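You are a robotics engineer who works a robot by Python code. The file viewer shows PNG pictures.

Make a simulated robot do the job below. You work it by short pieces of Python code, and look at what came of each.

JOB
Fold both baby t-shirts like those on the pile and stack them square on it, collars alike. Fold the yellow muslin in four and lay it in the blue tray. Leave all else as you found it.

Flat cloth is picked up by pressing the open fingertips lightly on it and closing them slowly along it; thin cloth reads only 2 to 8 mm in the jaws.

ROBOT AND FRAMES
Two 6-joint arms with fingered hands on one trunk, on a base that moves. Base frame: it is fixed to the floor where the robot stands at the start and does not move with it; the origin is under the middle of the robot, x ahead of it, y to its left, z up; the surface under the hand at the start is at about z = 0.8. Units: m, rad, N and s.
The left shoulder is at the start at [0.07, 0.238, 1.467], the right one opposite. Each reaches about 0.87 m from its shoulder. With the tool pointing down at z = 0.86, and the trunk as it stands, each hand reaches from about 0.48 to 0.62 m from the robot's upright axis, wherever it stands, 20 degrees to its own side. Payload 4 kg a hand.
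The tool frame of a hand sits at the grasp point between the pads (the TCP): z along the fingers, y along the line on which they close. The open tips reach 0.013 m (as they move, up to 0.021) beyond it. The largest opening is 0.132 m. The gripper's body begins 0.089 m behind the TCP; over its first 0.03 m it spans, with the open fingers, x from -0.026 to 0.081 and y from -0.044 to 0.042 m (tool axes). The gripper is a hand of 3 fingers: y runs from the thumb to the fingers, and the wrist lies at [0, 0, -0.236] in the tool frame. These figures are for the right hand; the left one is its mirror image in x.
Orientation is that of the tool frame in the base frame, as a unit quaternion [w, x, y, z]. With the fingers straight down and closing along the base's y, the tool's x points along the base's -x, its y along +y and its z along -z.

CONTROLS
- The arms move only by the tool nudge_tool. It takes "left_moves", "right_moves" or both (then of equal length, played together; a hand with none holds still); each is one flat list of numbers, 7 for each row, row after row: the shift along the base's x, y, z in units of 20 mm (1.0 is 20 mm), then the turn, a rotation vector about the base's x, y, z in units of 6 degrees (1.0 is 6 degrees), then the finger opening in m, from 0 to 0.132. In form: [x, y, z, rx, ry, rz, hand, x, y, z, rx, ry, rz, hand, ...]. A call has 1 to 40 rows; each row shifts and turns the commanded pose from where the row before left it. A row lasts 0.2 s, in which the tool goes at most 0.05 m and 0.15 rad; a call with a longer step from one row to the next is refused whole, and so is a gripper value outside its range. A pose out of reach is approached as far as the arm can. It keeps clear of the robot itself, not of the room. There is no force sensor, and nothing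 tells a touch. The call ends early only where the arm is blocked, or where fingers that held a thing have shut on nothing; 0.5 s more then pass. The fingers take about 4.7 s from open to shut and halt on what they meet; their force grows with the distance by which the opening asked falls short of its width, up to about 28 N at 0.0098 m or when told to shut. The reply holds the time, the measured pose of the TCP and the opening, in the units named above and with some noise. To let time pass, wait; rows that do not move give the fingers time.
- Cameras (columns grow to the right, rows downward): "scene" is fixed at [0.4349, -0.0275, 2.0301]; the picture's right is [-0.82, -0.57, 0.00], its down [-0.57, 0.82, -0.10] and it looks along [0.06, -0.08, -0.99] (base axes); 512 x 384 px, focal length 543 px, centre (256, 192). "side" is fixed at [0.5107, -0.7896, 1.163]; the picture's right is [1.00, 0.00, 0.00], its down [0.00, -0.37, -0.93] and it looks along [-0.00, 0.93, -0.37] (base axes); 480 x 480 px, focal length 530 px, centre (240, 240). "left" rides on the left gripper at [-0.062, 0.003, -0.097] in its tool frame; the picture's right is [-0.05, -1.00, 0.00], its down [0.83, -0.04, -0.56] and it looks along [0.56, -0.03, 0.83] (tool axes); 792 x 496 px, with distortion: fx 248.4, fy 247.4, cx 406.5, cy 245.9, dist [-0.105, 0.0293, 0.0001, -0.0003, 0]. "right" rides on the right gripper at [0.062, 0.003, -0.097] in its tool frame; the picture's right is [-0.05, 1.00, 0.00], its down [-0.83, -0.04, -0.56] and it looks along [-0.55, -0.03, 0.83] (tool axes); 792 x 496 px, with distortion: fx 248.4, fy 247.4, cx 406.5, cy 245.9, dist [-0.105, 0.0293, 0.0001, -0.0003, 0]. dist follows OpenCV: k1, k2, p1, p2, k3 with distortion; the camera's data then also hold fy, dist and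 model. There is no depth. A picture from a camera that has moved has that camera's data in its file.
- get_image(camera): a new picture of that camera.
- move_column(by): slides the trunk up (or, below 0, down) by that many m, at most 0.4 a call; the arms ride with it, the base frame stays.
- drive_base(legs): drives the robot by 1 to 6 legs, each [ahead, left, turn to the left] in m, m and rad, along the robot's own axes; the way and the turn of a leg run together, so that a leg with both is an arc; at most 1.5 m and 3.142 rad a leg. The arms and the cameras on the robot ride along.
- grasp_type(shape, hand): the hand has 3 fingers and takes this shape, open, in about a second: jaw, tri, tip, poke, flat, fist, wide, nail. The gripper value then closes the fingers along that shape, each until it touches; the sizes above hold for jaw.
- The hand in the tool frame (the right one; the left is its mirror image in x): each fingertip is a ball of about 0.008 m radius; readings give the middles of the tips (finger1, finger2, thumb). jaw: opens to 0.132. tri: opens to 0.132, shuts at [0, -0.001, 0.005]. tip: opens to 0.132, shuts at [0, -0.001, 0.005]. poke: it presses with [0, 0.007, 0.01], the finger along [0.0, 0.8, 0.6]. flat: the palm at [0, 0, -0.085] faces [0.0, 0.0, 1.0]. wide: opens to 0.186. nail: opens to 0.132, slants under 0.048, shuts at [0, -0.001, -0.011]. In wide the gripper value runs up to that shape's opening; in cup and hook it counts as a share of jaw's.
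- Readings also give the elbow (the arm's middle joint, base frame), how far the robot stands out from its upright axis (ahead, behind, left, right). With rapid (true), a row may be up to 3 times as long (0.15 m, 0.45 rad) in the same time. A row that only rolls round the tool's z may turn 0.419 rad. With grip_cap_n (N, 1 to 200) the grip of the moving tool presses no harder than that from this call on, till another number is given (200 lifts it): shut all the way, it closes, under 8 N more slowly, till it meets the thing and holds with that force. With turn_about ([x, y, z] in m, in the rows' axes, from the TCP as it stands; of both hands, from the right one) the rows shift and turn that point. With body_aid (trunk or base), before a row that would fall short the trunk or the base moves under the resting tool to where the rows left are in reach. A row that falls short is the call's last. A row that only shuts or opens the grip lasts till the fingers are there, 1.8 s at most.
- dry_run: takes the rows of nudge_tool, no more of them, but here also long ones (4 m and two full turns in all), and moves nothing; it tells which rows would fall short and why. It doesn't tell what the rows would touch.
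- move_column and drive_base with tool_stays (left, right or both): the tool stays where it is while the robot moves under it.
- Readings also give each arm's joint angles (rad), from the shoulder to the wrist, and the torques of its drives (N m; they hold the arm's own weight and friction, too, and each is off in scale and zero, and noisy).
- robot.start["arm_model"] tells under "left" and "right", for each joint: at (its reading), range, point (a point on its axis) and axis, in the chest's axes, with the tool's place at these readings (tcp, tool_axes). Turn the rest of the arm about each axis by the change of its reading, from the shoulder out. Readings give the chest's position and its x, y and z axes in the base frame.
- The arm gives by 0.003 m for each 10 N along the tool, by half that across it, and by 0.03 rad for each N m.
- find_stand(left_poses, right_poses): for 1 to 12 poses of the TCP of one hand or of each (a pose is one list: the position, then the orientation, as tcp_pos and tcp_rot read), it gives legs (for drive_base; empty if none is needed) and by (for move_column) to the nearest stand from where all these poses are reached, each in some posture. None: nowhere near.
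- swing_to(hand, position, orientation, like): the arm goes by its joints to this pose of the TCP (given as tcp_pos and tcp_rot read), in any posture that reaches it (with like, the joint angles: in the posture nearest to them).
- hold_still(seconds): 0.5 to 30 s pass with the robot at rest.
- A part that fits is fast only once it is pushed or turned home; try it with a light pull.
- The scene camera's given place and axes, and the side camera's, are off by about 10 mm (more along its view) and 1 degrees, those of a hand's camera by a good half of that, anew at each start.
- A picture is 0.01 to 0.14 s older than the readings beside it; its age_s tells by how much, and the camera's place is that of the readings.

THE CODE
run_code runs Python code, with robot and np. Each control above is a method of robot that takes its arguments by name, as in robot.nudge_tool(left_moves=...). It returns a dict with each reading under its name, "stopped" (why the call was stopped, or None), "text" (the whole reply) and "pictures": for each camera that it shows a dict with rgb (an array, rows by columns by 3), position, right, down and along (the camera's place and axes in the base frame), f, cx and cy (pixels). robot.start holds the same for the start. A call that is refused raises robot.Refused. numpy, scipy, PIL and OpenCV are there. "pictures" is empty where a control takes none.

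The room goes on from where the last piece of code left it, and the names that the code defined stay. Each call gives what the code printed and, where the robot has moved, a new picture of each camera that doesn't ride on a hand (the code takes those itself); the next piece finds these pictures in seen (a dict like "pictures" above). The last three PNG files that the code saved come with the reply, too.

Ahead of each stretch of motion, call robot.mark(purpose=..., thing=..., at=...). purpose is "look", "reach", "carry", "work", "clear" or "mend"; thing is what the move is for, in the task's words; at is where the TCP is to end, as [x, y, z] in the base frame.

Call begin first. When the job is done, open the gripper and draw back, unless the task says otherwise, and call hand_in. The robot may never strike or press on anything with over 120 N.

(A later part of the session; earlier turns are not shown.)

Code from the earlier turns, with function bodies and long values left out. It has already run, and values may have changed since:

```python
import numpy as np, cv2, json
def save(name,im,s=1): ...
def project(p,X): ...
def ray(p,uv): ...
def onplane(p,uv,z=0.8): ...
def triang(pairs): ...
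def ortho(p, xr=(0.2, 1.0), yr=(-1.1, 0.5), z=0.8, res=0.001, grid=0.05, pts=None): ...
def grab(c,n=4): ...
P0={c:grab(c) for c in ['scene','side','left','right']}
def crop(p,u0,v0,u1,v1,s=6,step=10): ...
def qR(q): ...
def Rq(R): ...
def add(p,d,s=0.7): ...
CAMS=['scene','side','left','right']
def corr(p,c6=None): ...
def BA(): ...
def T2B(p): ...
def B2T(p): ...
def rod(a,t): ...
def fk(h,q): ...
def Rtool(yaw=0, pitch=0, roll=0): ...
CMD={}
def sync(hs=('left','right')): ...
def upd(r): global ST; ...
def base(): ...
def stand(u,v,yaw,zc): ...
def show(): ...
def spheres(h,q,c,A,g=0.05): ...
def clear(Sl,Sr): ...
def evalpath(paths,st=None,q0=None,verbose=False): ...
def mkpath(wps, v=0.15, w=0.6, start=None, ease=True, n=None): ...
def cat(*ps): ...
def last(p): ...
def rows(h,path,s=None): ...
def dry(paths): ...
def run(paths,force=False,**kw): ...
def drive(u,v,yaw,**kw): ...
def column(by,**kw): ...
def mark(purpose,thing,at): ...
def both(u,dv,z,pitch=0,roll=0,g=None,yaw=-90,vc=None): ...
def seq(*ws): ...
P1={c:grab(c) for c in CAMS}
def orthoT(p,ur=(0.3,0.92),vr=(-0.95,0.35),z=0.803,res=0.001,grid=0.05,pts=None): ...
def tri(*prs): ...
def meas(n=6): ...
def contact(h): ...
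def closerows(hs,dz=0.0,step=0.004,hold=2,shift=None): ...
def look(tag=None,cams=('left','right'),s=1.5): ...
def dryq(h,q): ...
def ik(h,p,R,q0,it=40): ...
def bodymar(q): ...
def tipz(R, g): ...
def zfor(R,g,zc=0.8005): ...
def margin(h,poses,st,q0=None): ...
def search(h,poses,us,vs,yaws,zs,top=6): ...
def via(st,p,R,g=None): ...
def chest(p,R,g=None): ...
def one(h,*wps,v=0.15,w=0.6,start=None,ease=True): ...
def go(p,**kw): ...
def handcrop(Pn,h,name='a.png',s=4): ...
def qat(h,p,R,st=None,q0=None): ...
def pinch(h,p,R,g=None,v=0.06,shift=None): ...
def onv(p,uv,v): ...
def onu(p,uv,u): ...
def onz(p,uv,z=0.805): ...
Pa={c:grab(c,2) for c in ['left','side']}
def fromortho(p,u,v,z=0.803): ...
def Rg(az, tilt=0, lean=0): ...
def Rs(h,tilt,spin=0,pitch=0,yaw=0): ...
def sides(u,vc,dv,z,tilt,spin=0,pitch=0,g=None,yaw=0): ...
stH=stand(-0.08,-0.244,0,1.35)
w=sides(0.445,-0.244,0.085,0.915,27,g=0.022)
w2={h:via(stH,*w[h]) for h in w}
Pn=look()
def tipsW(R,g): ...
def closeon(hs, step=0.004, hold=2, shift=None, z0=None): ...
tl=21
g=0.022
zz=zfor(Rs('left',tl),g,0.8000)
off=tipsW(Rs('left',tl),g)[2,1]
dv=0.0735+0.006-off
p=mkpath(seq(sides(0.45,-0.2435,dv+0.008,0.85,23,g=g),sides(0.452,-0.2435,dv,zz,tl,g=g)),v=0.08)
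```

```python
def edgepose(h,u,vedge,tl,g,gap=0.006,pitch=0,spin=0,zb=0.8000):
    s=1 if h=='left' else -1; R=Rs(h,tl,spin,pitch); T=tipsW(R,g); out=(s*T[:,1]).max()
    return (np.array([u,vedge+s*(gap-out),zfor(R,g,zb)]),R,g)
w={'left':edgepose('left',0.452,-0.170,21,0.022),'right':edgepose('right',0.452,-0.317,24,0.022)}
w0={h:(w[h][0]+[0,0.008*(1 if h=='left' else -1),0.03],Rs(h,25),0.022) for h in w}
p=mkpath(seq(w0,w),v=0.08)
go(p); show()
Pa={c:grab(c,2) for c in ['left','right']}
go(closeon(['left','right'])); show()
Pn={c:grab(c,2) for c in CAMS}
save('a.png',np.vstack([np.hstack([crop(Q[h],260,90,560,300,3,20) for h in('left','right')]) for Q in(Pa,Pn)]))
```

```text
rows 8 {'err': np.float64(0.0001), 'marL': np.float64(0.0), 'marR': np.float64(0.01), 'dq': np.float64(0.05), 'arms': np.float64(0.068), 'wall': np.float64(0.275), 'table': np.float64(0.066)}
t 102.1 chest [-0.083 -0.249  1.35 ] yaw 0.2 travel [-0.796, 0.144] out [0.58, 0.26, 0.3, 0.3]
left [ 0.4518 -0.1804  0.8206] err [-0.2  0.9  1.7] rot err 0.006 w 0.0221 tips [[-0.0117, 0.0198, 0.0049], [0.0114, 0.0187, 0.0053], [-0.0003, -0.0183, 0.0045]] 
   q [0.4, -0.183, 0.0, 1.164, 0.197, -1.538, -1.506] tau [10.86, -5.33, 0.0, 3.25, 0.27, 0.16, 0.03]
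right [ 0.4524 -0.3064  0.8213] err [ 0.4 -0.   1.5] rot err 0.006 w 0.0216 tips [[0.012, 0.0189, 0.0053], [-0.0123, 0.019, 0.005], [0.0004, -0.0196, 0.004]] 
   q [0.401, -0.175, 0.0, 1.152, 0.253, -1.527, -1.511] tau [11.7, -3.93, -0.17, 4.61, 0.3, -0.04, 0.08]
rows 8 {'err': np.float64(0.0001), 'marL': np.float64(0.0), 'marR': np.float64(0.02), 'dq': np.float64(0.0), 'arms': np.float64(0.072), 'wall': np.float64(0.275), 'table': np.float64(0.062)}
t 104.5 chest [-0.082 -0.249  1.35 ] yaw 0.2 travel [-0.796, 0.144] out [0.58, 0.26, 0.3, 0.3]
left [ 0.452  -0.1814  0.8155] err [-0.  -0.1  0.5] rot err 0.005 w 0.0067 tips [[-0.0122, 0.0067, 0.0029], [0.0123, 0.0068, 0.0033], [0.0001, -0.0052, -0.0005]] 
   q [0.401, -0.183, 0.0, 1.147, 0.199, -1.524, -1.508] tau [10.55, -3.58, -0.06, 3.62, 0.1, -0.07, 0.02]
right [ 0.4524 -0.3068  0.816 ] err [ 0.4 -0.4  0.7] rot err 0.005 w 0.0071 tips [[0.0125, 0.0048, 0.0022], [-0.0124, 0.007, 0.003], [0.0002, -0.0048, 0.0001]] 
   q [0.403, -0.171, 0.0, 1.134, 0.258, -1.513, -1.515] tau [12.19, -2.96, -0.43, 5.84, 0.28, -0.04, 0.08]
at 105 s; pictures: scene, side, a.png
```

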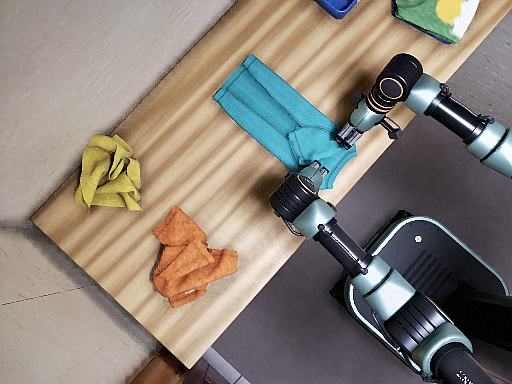

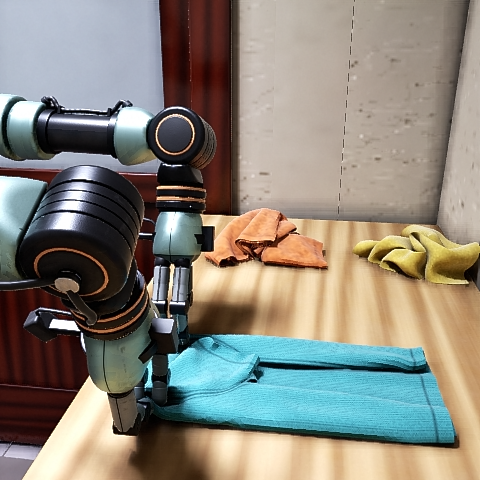

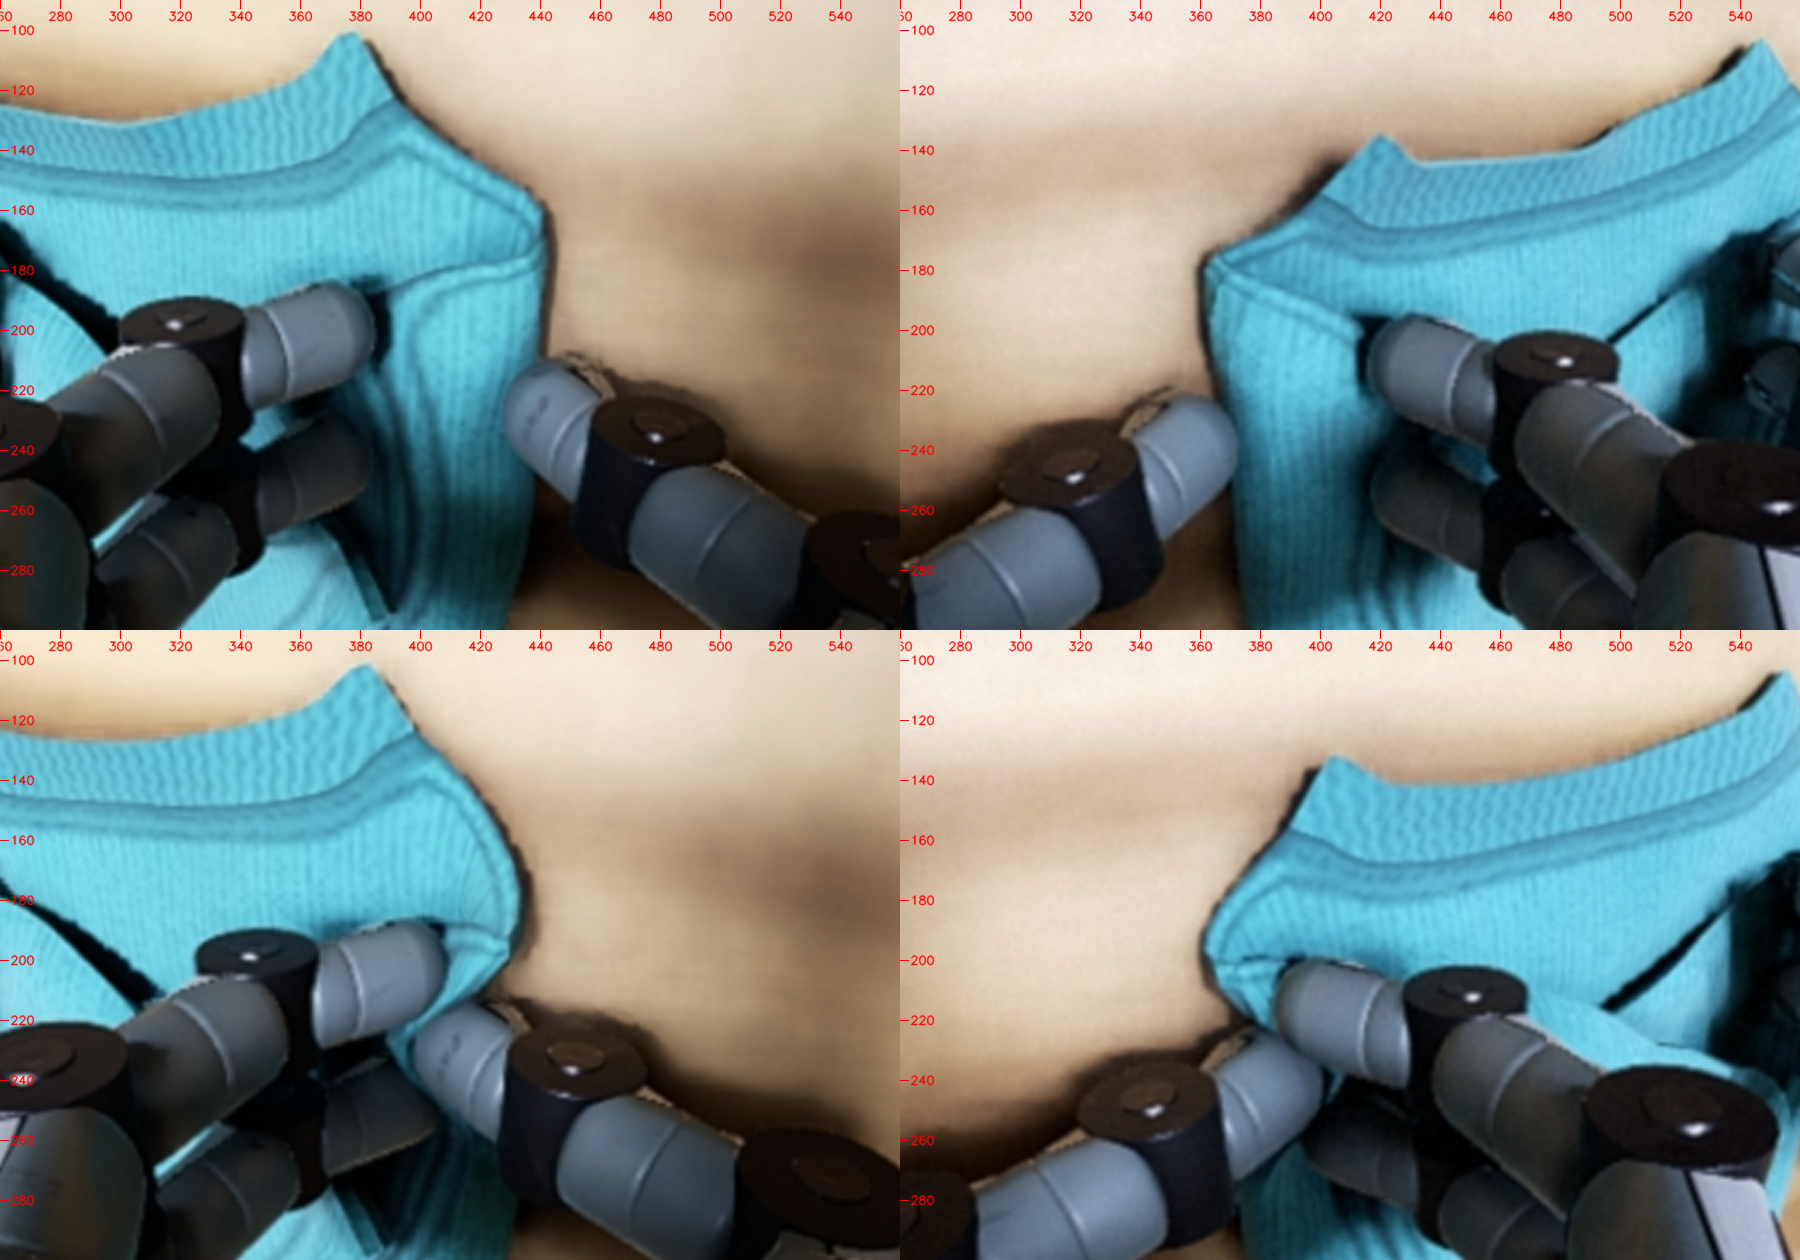

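```python
VC=-0.2438
mark('work','teal baby t-shirt',[0.714,VC+0.067,0.845])
p=mkpath(seq(sides(0.459,VC,0.065,0.85,34,25),sides(0.488,VC,0.067,0.898,50,82)),v=0.1,w=0.7)
go(p); show()
Pa={c:grab(c,2) for c in CAMS}
save('a.png',np.vstack([Pa['left']['rgb'],Pa['right']['rgb']]),1.5); save('b.png',Pa['side']['rgb'],2)
```

```text
rows 12 {'err': np.float64(0.0002), 'marL': np.float64(0.02), 'marR': np.float64(0.03), 'dq': np.float64(0.13), 'arms': np.float64(0.086), 'wall': np.float64(0.257), 'table': np.float64(0.066)}
t 107.6 chest [-0.081 -0.249  1.35 ] yaw 0.2 travel [-0.796, 0.144] out [0.63, 0.26, 0.3, 0.3]
left [ 0.4883 -0.1769  0.8974] err [ 0.3 -0.1 -0.6] rot err 0.002 w 0.0061 tips [[-0.0122, 0.0067, 0.0029], [0.012, 0.0055, 0.0027], [0.001, -0.0035, -0.0003]] 
   q [0.524, 0.026, 0.0, 1.026, 0.895, -1.567, -0.171] tau [13.45, -0.06, -0.34, 4.74, 0.79, 0.01, 0.08]
right [ 0.4882 -0.3107  0.8984] err [0.2 0.1 0.4] rot err 0.004 w 0.0063 tips [[0.0125, 0.0048, 0.0022], [-0.0124, 0.007, 0.003], [0.0006, -0.004, 0.0002]] 
   q [0.515, 0.012, 0.0, 1.047, 0.88, -1.564, -0.15] tau [14.22, -0.98, -0.38, 6.36, 0.76, -0.01, 0.04]
at 108 s; pictures: scene, side, a.png, b.png
```

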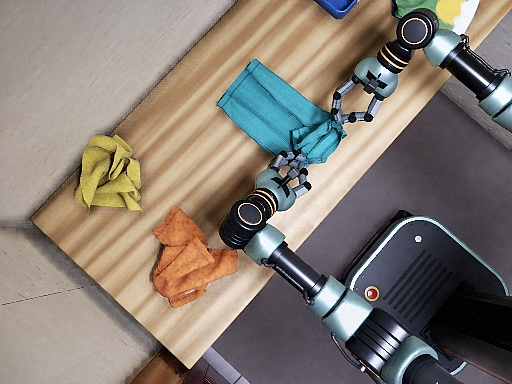

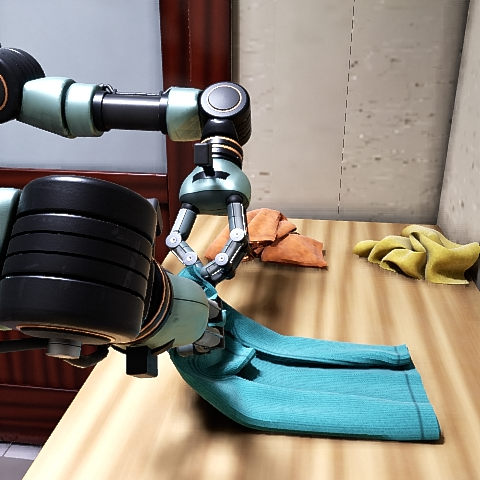

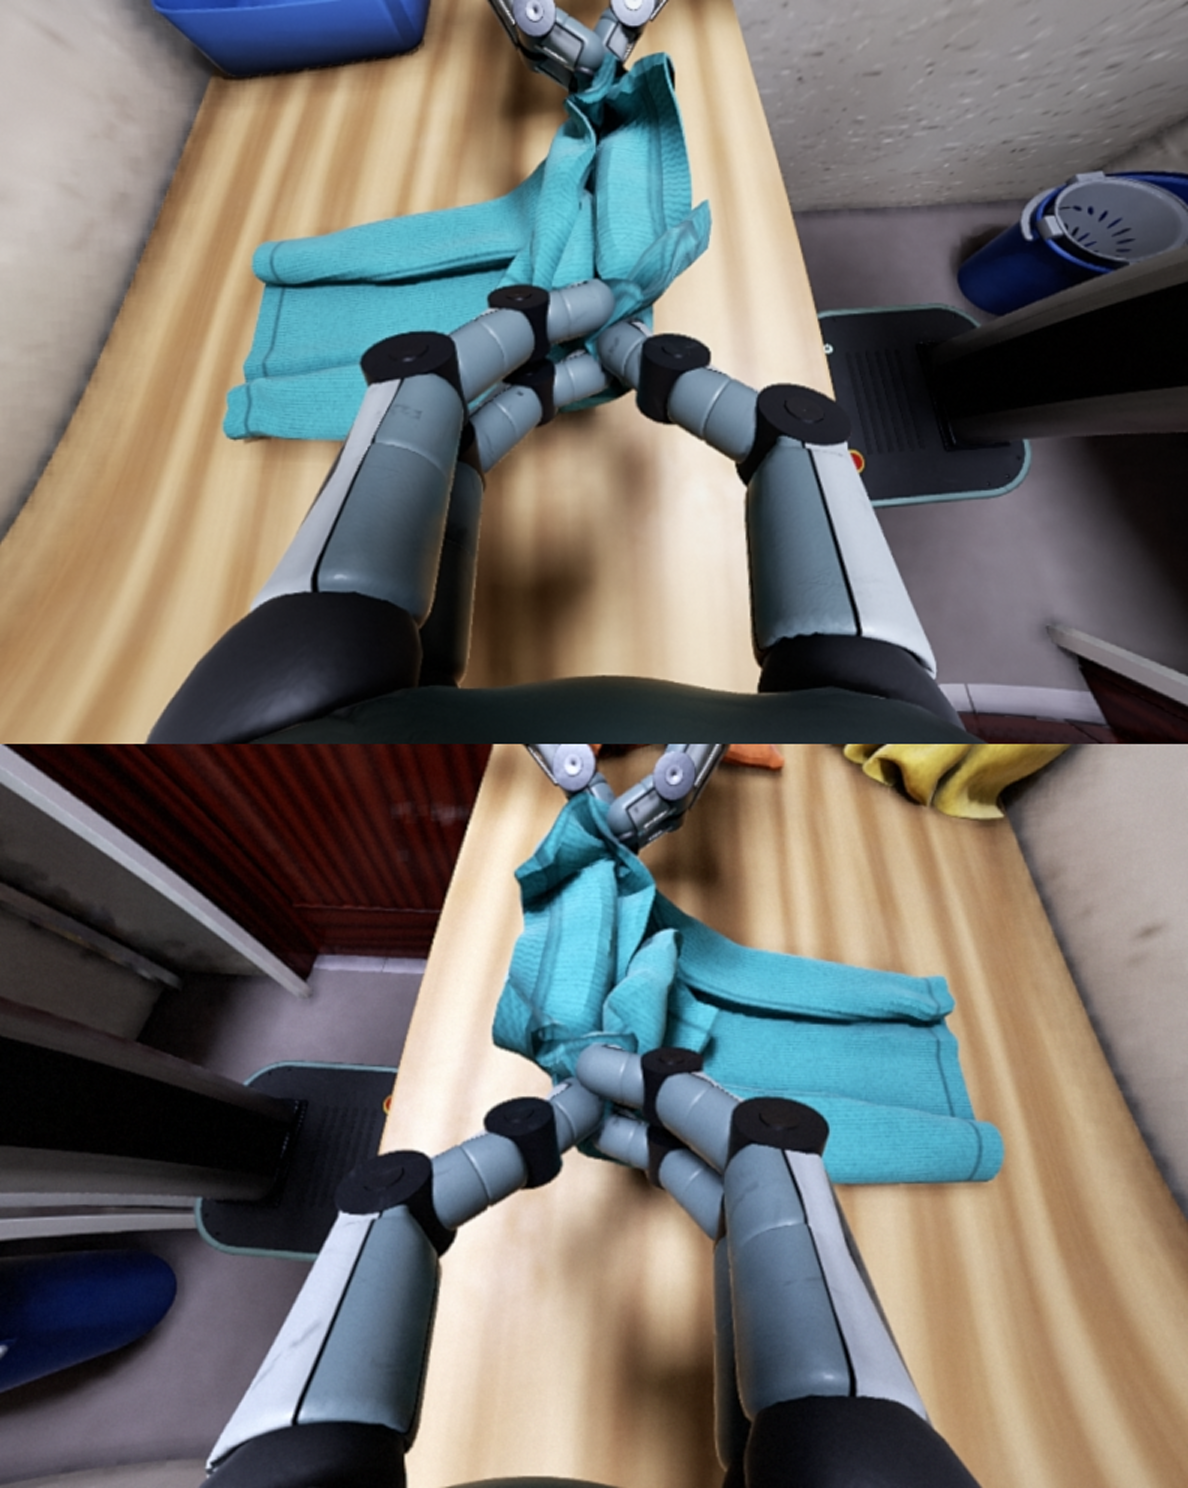

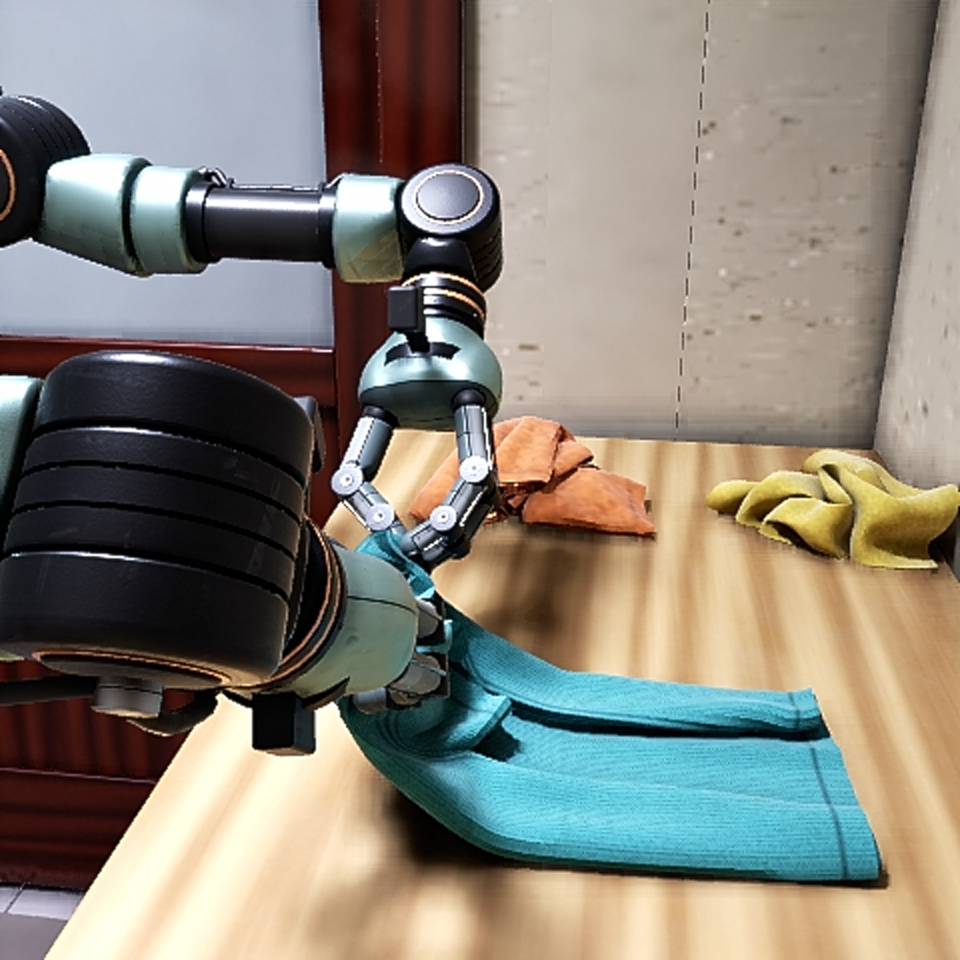

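```python
drive(0.075,-0.249,0); show()
Pn=look(); save('b.png',Pn['side']['rgb'],2); save('c.png',orthoT(Pn['scene'],(0.42,0.82),(-0.45,-0.05),res=0.0004,grid=0.02,z=0.807))
```

```text
t 109.8 chest [ 0.08  -0.248  1.35 ] yaw 0.1 travel [-0.796, 0.144] out [0.63, 0.26, 0.3, 0.3]
left [ 0.6488 -0.1779  0.8973] err [0. 0. 0.] rot err 0.000 w 0.0061 tips [[-0.0122, 0.0067, 0.0029], [0.012, 0.0055, 0.0027], [0.001, -0.0035, -0.0003]] 
   q [0.527, 0.024, 0.0, 1.023, 0.894, -1.569, -0.169] tau [13.06, -0.1, -0.13, 4.92, 0.86, -0.09, 0.11]
right [ 0.6488 -0.3116  0.898 ] err [0. 0. 0.] rot err 0.000 w 0.0063 tips [[0.0125, 0.0048, 0.0022], [-0.0124, 0.007, 0.003], [0.0006, -0.004, 0.0002]] 
   q [0.515, 0.014, 0.0, 1.044, 0.88, -1.564, -0.154] tau [13.79, -0.64, -0.25, 6.13, 0.75, -0.11, 0.11]
at 110 s; pictures: scene, side, a.png, b.png, c.png
```

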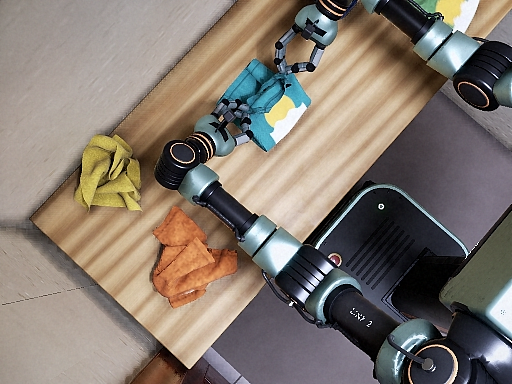

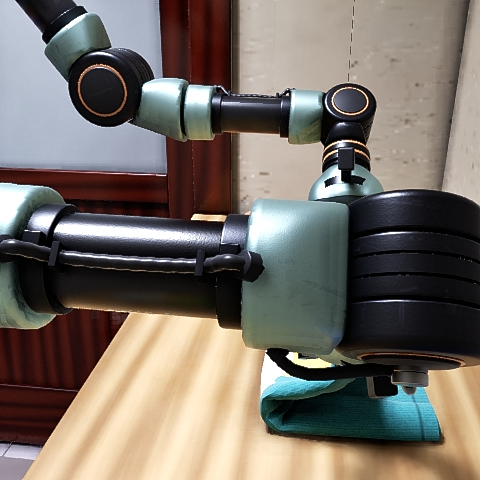

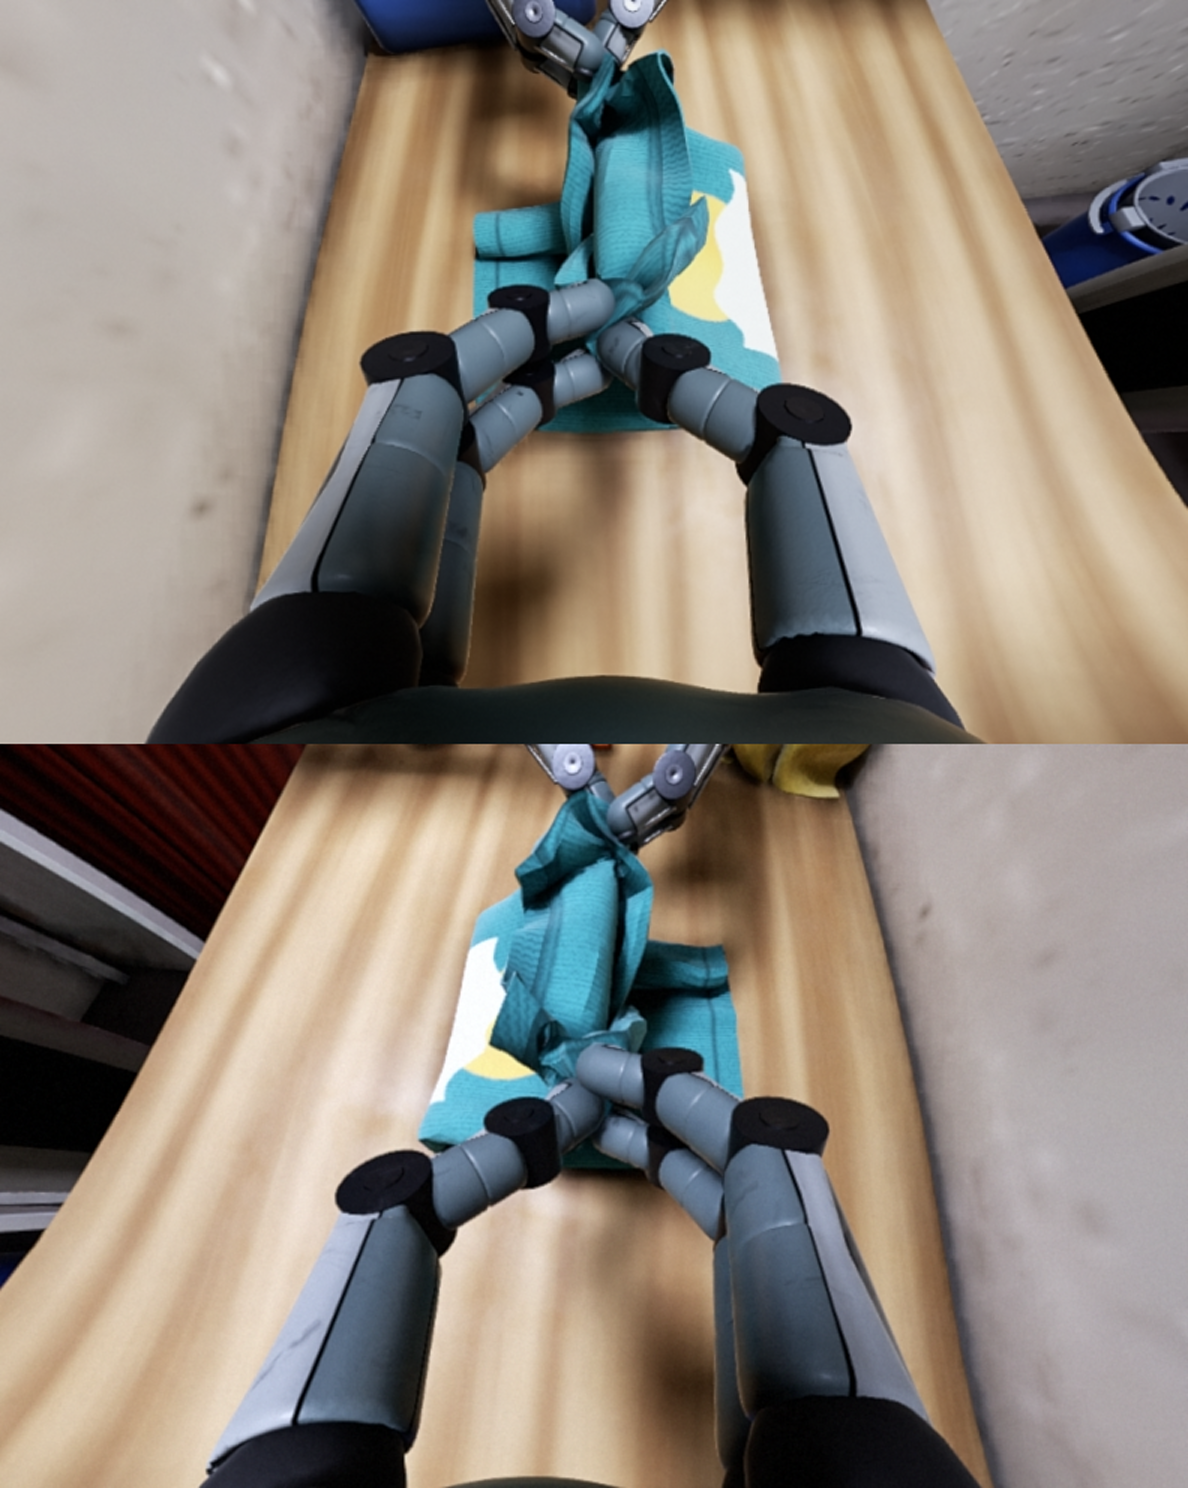

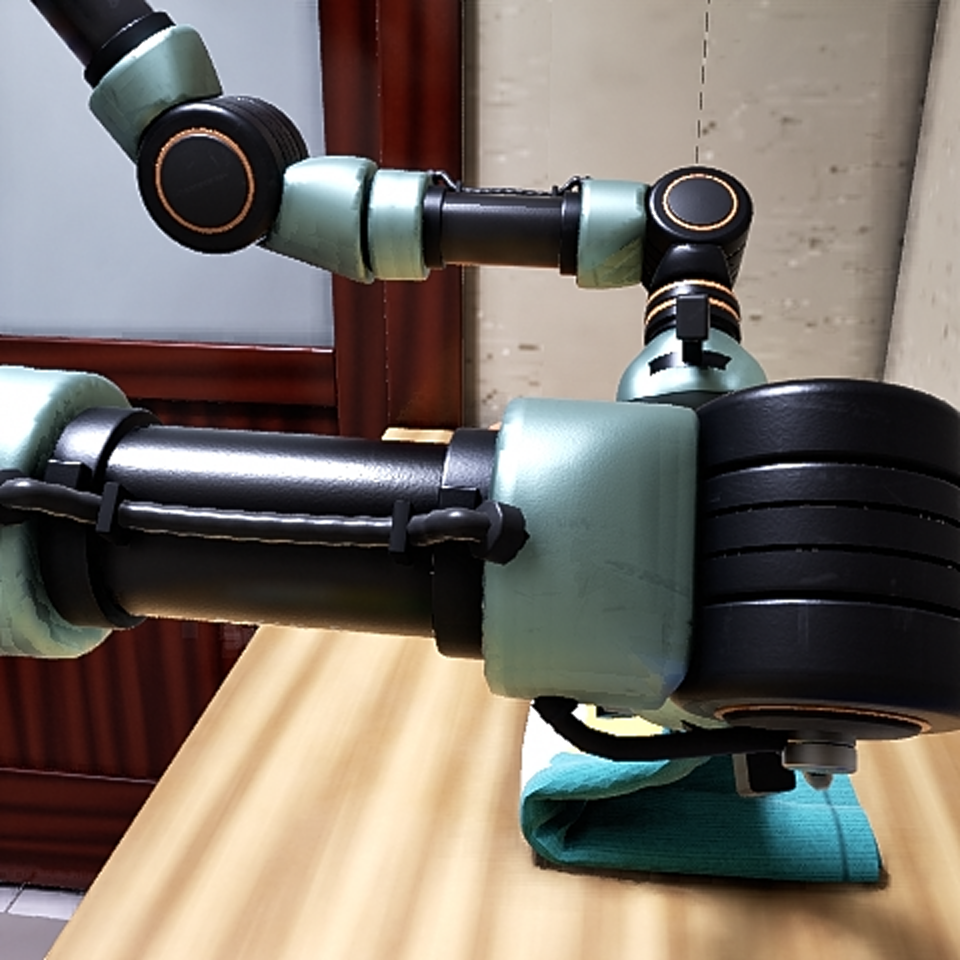

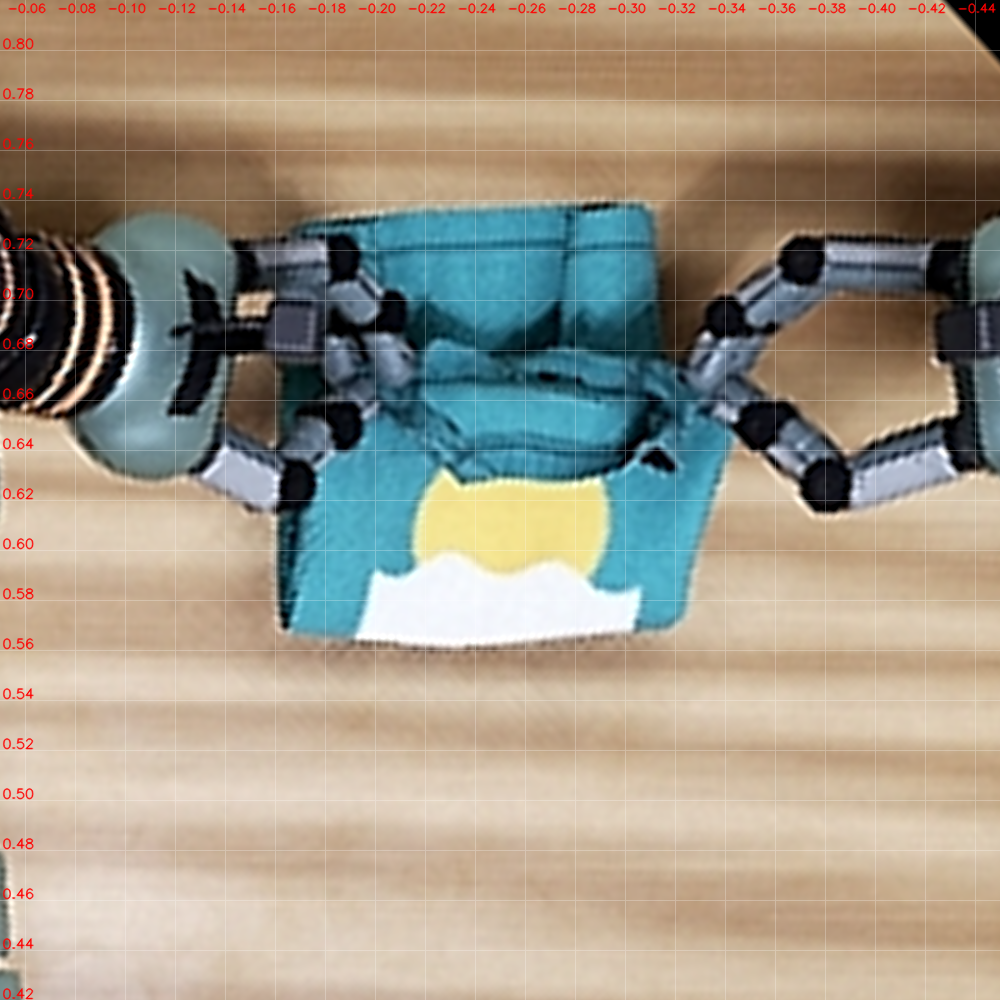

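```python
p=mkpath(seq(sides(0.668,-0.243,0.067,0.885,52,130,0,yaw=1),sides(0.688,-0.241,0.067,0.86,48,170,0,yaw=2),sides(0.695,-0.240,0.067,0.842,42,185,0,yaw=2.5)),v=0.1,w=0.7)
go(p); show()
Pn=look(); save('b.png',Pn['side']['rgb'],2); save('c.png',orthoT(Pn['scene'],(0.42,0.82),(-0.45,-0.05),res=0.0004,grid=0.02,z=0.825))
```

```text
right hand would fall short: row 13, 14 (row 13: the arm is stretched; short by 0.006 m and 0.07 rad; the last pose is in reach with the trunk moved by -0.15 m; with body_aid the robot looks for a place from which the rows are in reach)
left fingertips at the last pose, as now bent (base frame): [[0.678, -0.249, 0.835], [0.654, -0.25, 0.837], [0.667, -0.255, 0.845]]
right fingertips at the last pose, as now bent (base frame): [[0.669, -0.39, 0.837], [0.645, -0.387, 0.836], [0.658, -0.383, 0.845]]
Traceback (most recent call last):
  File "code53", line 3, in <module>
    go(p); show()
    ~~^^^
  File "code27", line 5, in go
    if not t.startswith('every'): print(t); raise RuntimeError('dry')
                                            ^^^^^^^^^^^^^^^^^^^^^^^^^
RuntimeError: dry
at 110 s; pictures: scene, side
```

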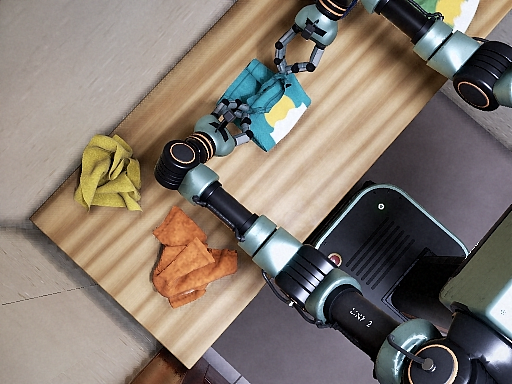

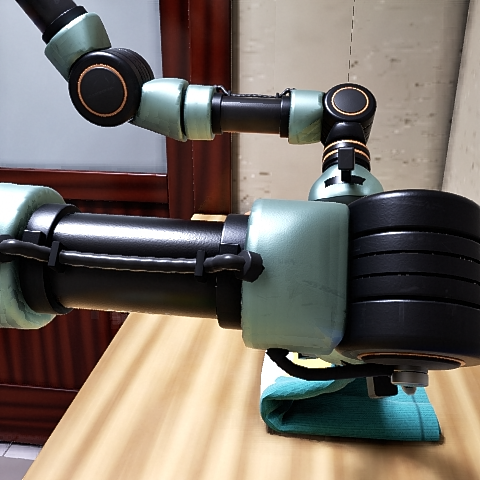

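```python
p=mkpath(seq(sides(0.668,-0.243,0.067,0.885,52,132,5,yaw=1),sides(0.688,-0.241,0.067,0.86,48,174,9,yaw=2),sides(0.695,-0.240,0.067,0.842,42,190,10,yaw=2.5)),v=0.1,w=0.7)
go(p); show()
Pn=look(); save('b.png',Pn['side']['rgb'],2); save('c.png',orthoT(Pn['scene'],(0.42,0.82),(-0.45,-0.05),res=0.0004,grid=0.02,z=0.825))
```

```text
rows 14 {'err': np.float64(0.0002), 'marL': np.float64(0.24), 'marR': np.float64(0.24), 'dq': np.float64(0.15), 'arms': np.float64(0.092), 'wall': np.float64(0.098), 'table': np.float64(0.072)}
t 113.3 chest [ 0.079 -0.248  1.35 ] yaw 0.1 travel [-0.796, 0.144] out [0.7, 0.26, 0.29, 0.29]
left [ 0.6916 -0.173   0.8418] err [-0.4  0.  -0.2] rot err 0.002 w 0.0059 tips [[-0.0122, 0.0067, 0.0029], [0.012, 0.0055, 0.0027], [0.001, -0.0035, -0.0003]] 
   q [0.578, -0.012, 0.0, 0.826, 0.752, -1.283, 1.545] tau [13.36, 0.23, 0.1, 4.67, 0.74, 0.01, -0.01]
right [ 0.6977 -0.3067  0.8416] err [-0.3  0.3 -0.4] rot err 0.005 w 0.0053 tips [[0.0121, 0.0035, 0.0017], [-0.0124, 0.0055, 0.0035], [0.0006, -0.004, 0.0002]] 
   q [0.684, -0.031, 0.0, 0.642, 0.754, -1.269, 1.443] tau [15.79, -1.4, -0.35, 6.34, 0.67, -0.04, 0.02]
at 115 s; pictures: scene, side, a.png, b.png, c.png
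```

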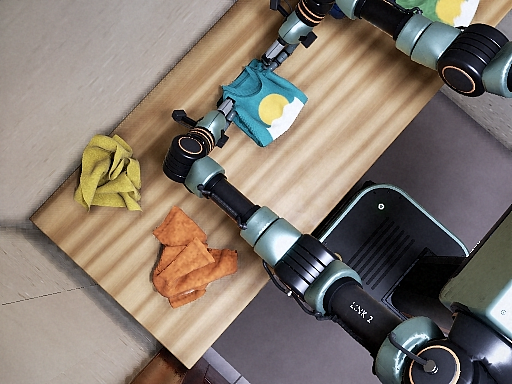

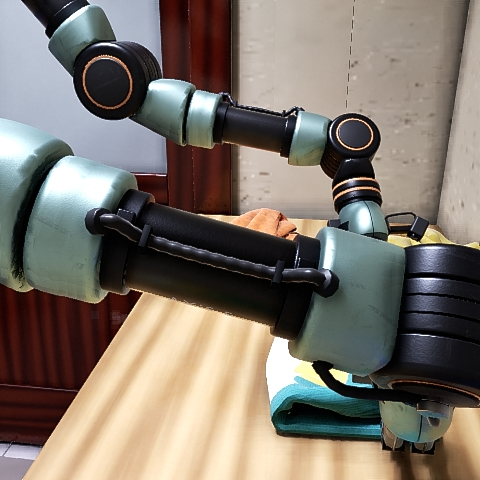

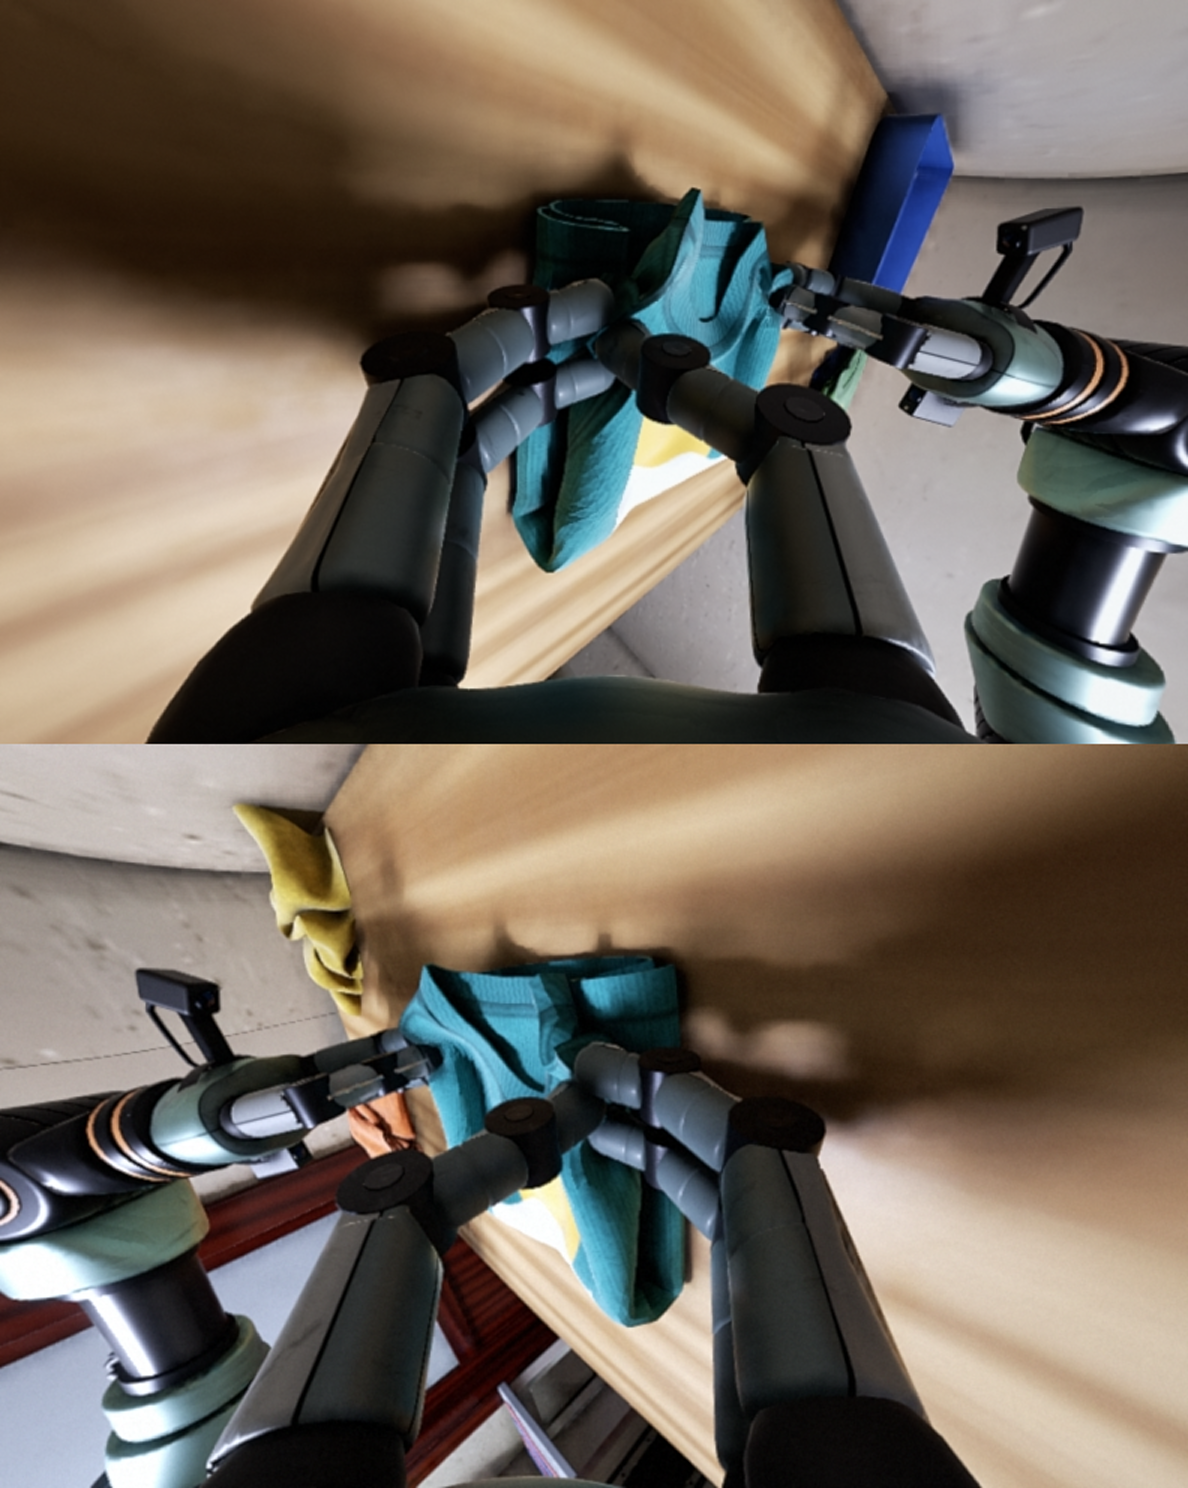

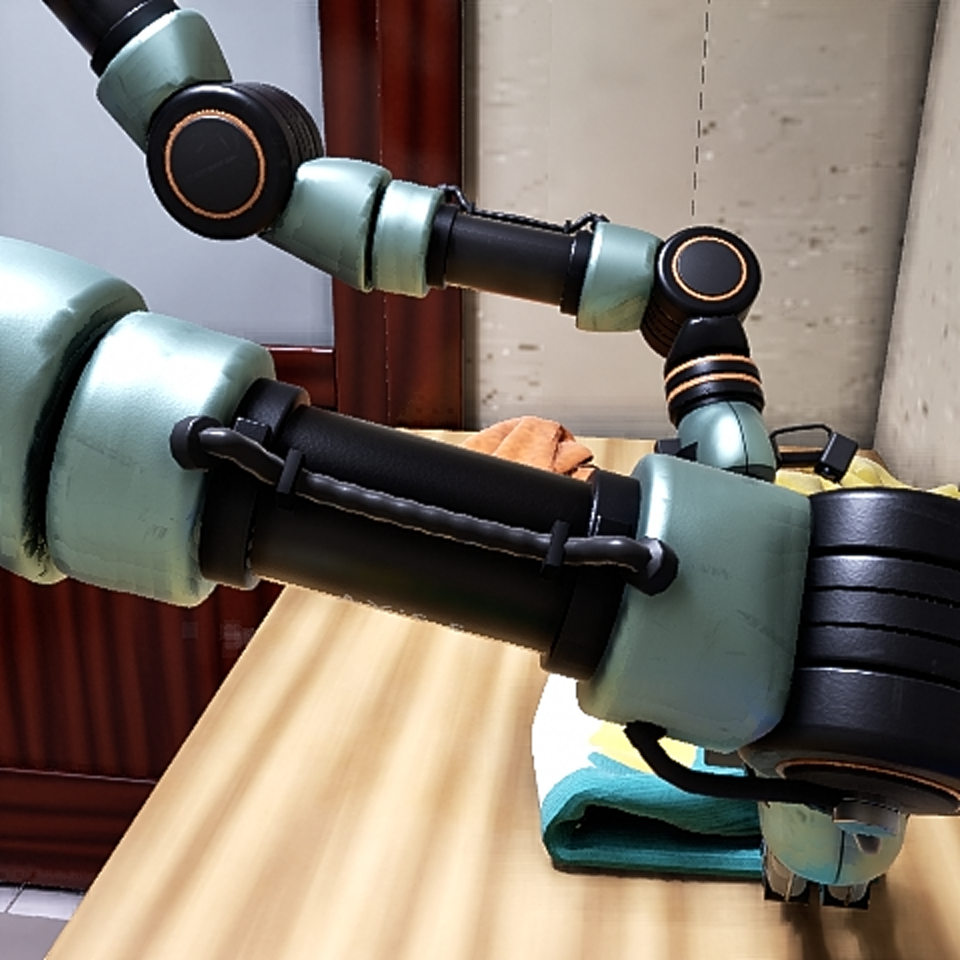

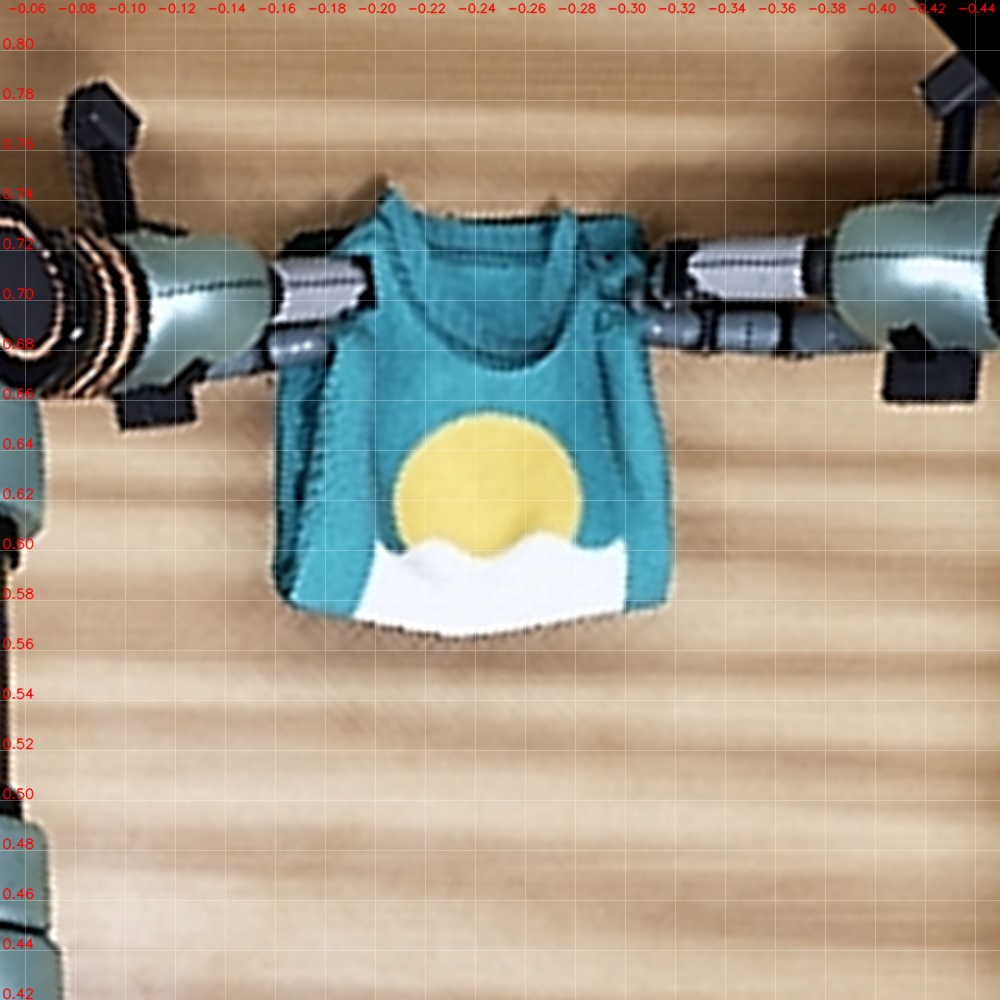

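```python
mark('clear','teal baby t-shirt',[0.695,-0.15,0.842])
p=mkpath(seq(sides(0.696,-0.240,0.071,0.842,42,190,10,g=0.016,yaw=2.5),sides(0.697,-0.240,0.088,0.846,38,188,8,g=0.034,yaw=2.5),sides(0.70,-0.240,0.092,0.848,33,186,6,g=0.042,yaw=2.5)),v=0.06,w=0.5)
go(p); show()
Pn=look(); save('b.png',Pn['side']['rgb'],2); save('c.png',orthoT(Pn['scene'],(0.42,0.82),(-0.45,-0.05),res=0.0004,grid=0.02,z=0.825))
```

```text
rows 8 {'err': np.float64(0.0002), 'marL': np.float64(0.24), 'marR': np.float64(0.25), 'dq': np.float64(0.08), 'arms': np.float64(0.094), 'wall': np.float64(0.088), 'table': np.float64(0.072)}
t 117.2 chest [ 0.079 -0.248  1.35 ] yaw 0.1 travel [-0.796, 0.144] out [0.71, 0.26, 0.29, 0.3]
left [ 0.6962 -0.1481  0.8478] err [ 0.2 -0.1 -0.2] rot err 0.005 w 0.042 tips [[-0.0119, 0.0287, 0.0049], [0.0125, 0.0293, 0.0045], [0.0002, -0.0291, 0.0038]] 
   q [0.618, -0.021, 0.0, 0.86, 0.559, -1.37, 1.613] tau [13.76, -0.9, -0.3, 4.63, 0.61, 0.06, 0.03]
right [ 0.7043 -0.3314  0.8485] err [0.3 0.6 0.5] rot err 0.001 w 0.0416 tips [[0.0121, 0.029, 0.0046], [-0.012, 0.0291, 0.005], [0.0003, -0.0302, 0.0039]] 
   q [0.723, -0.042, 0.0, 0.679, 0.56, -1.344, 1.515] tau [15.74, -1.1, -0.14, 6.16, 0.57, 0.04, 0.05]
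at 117 s; pictures: scene, side, a.png, b.png, c.png
```

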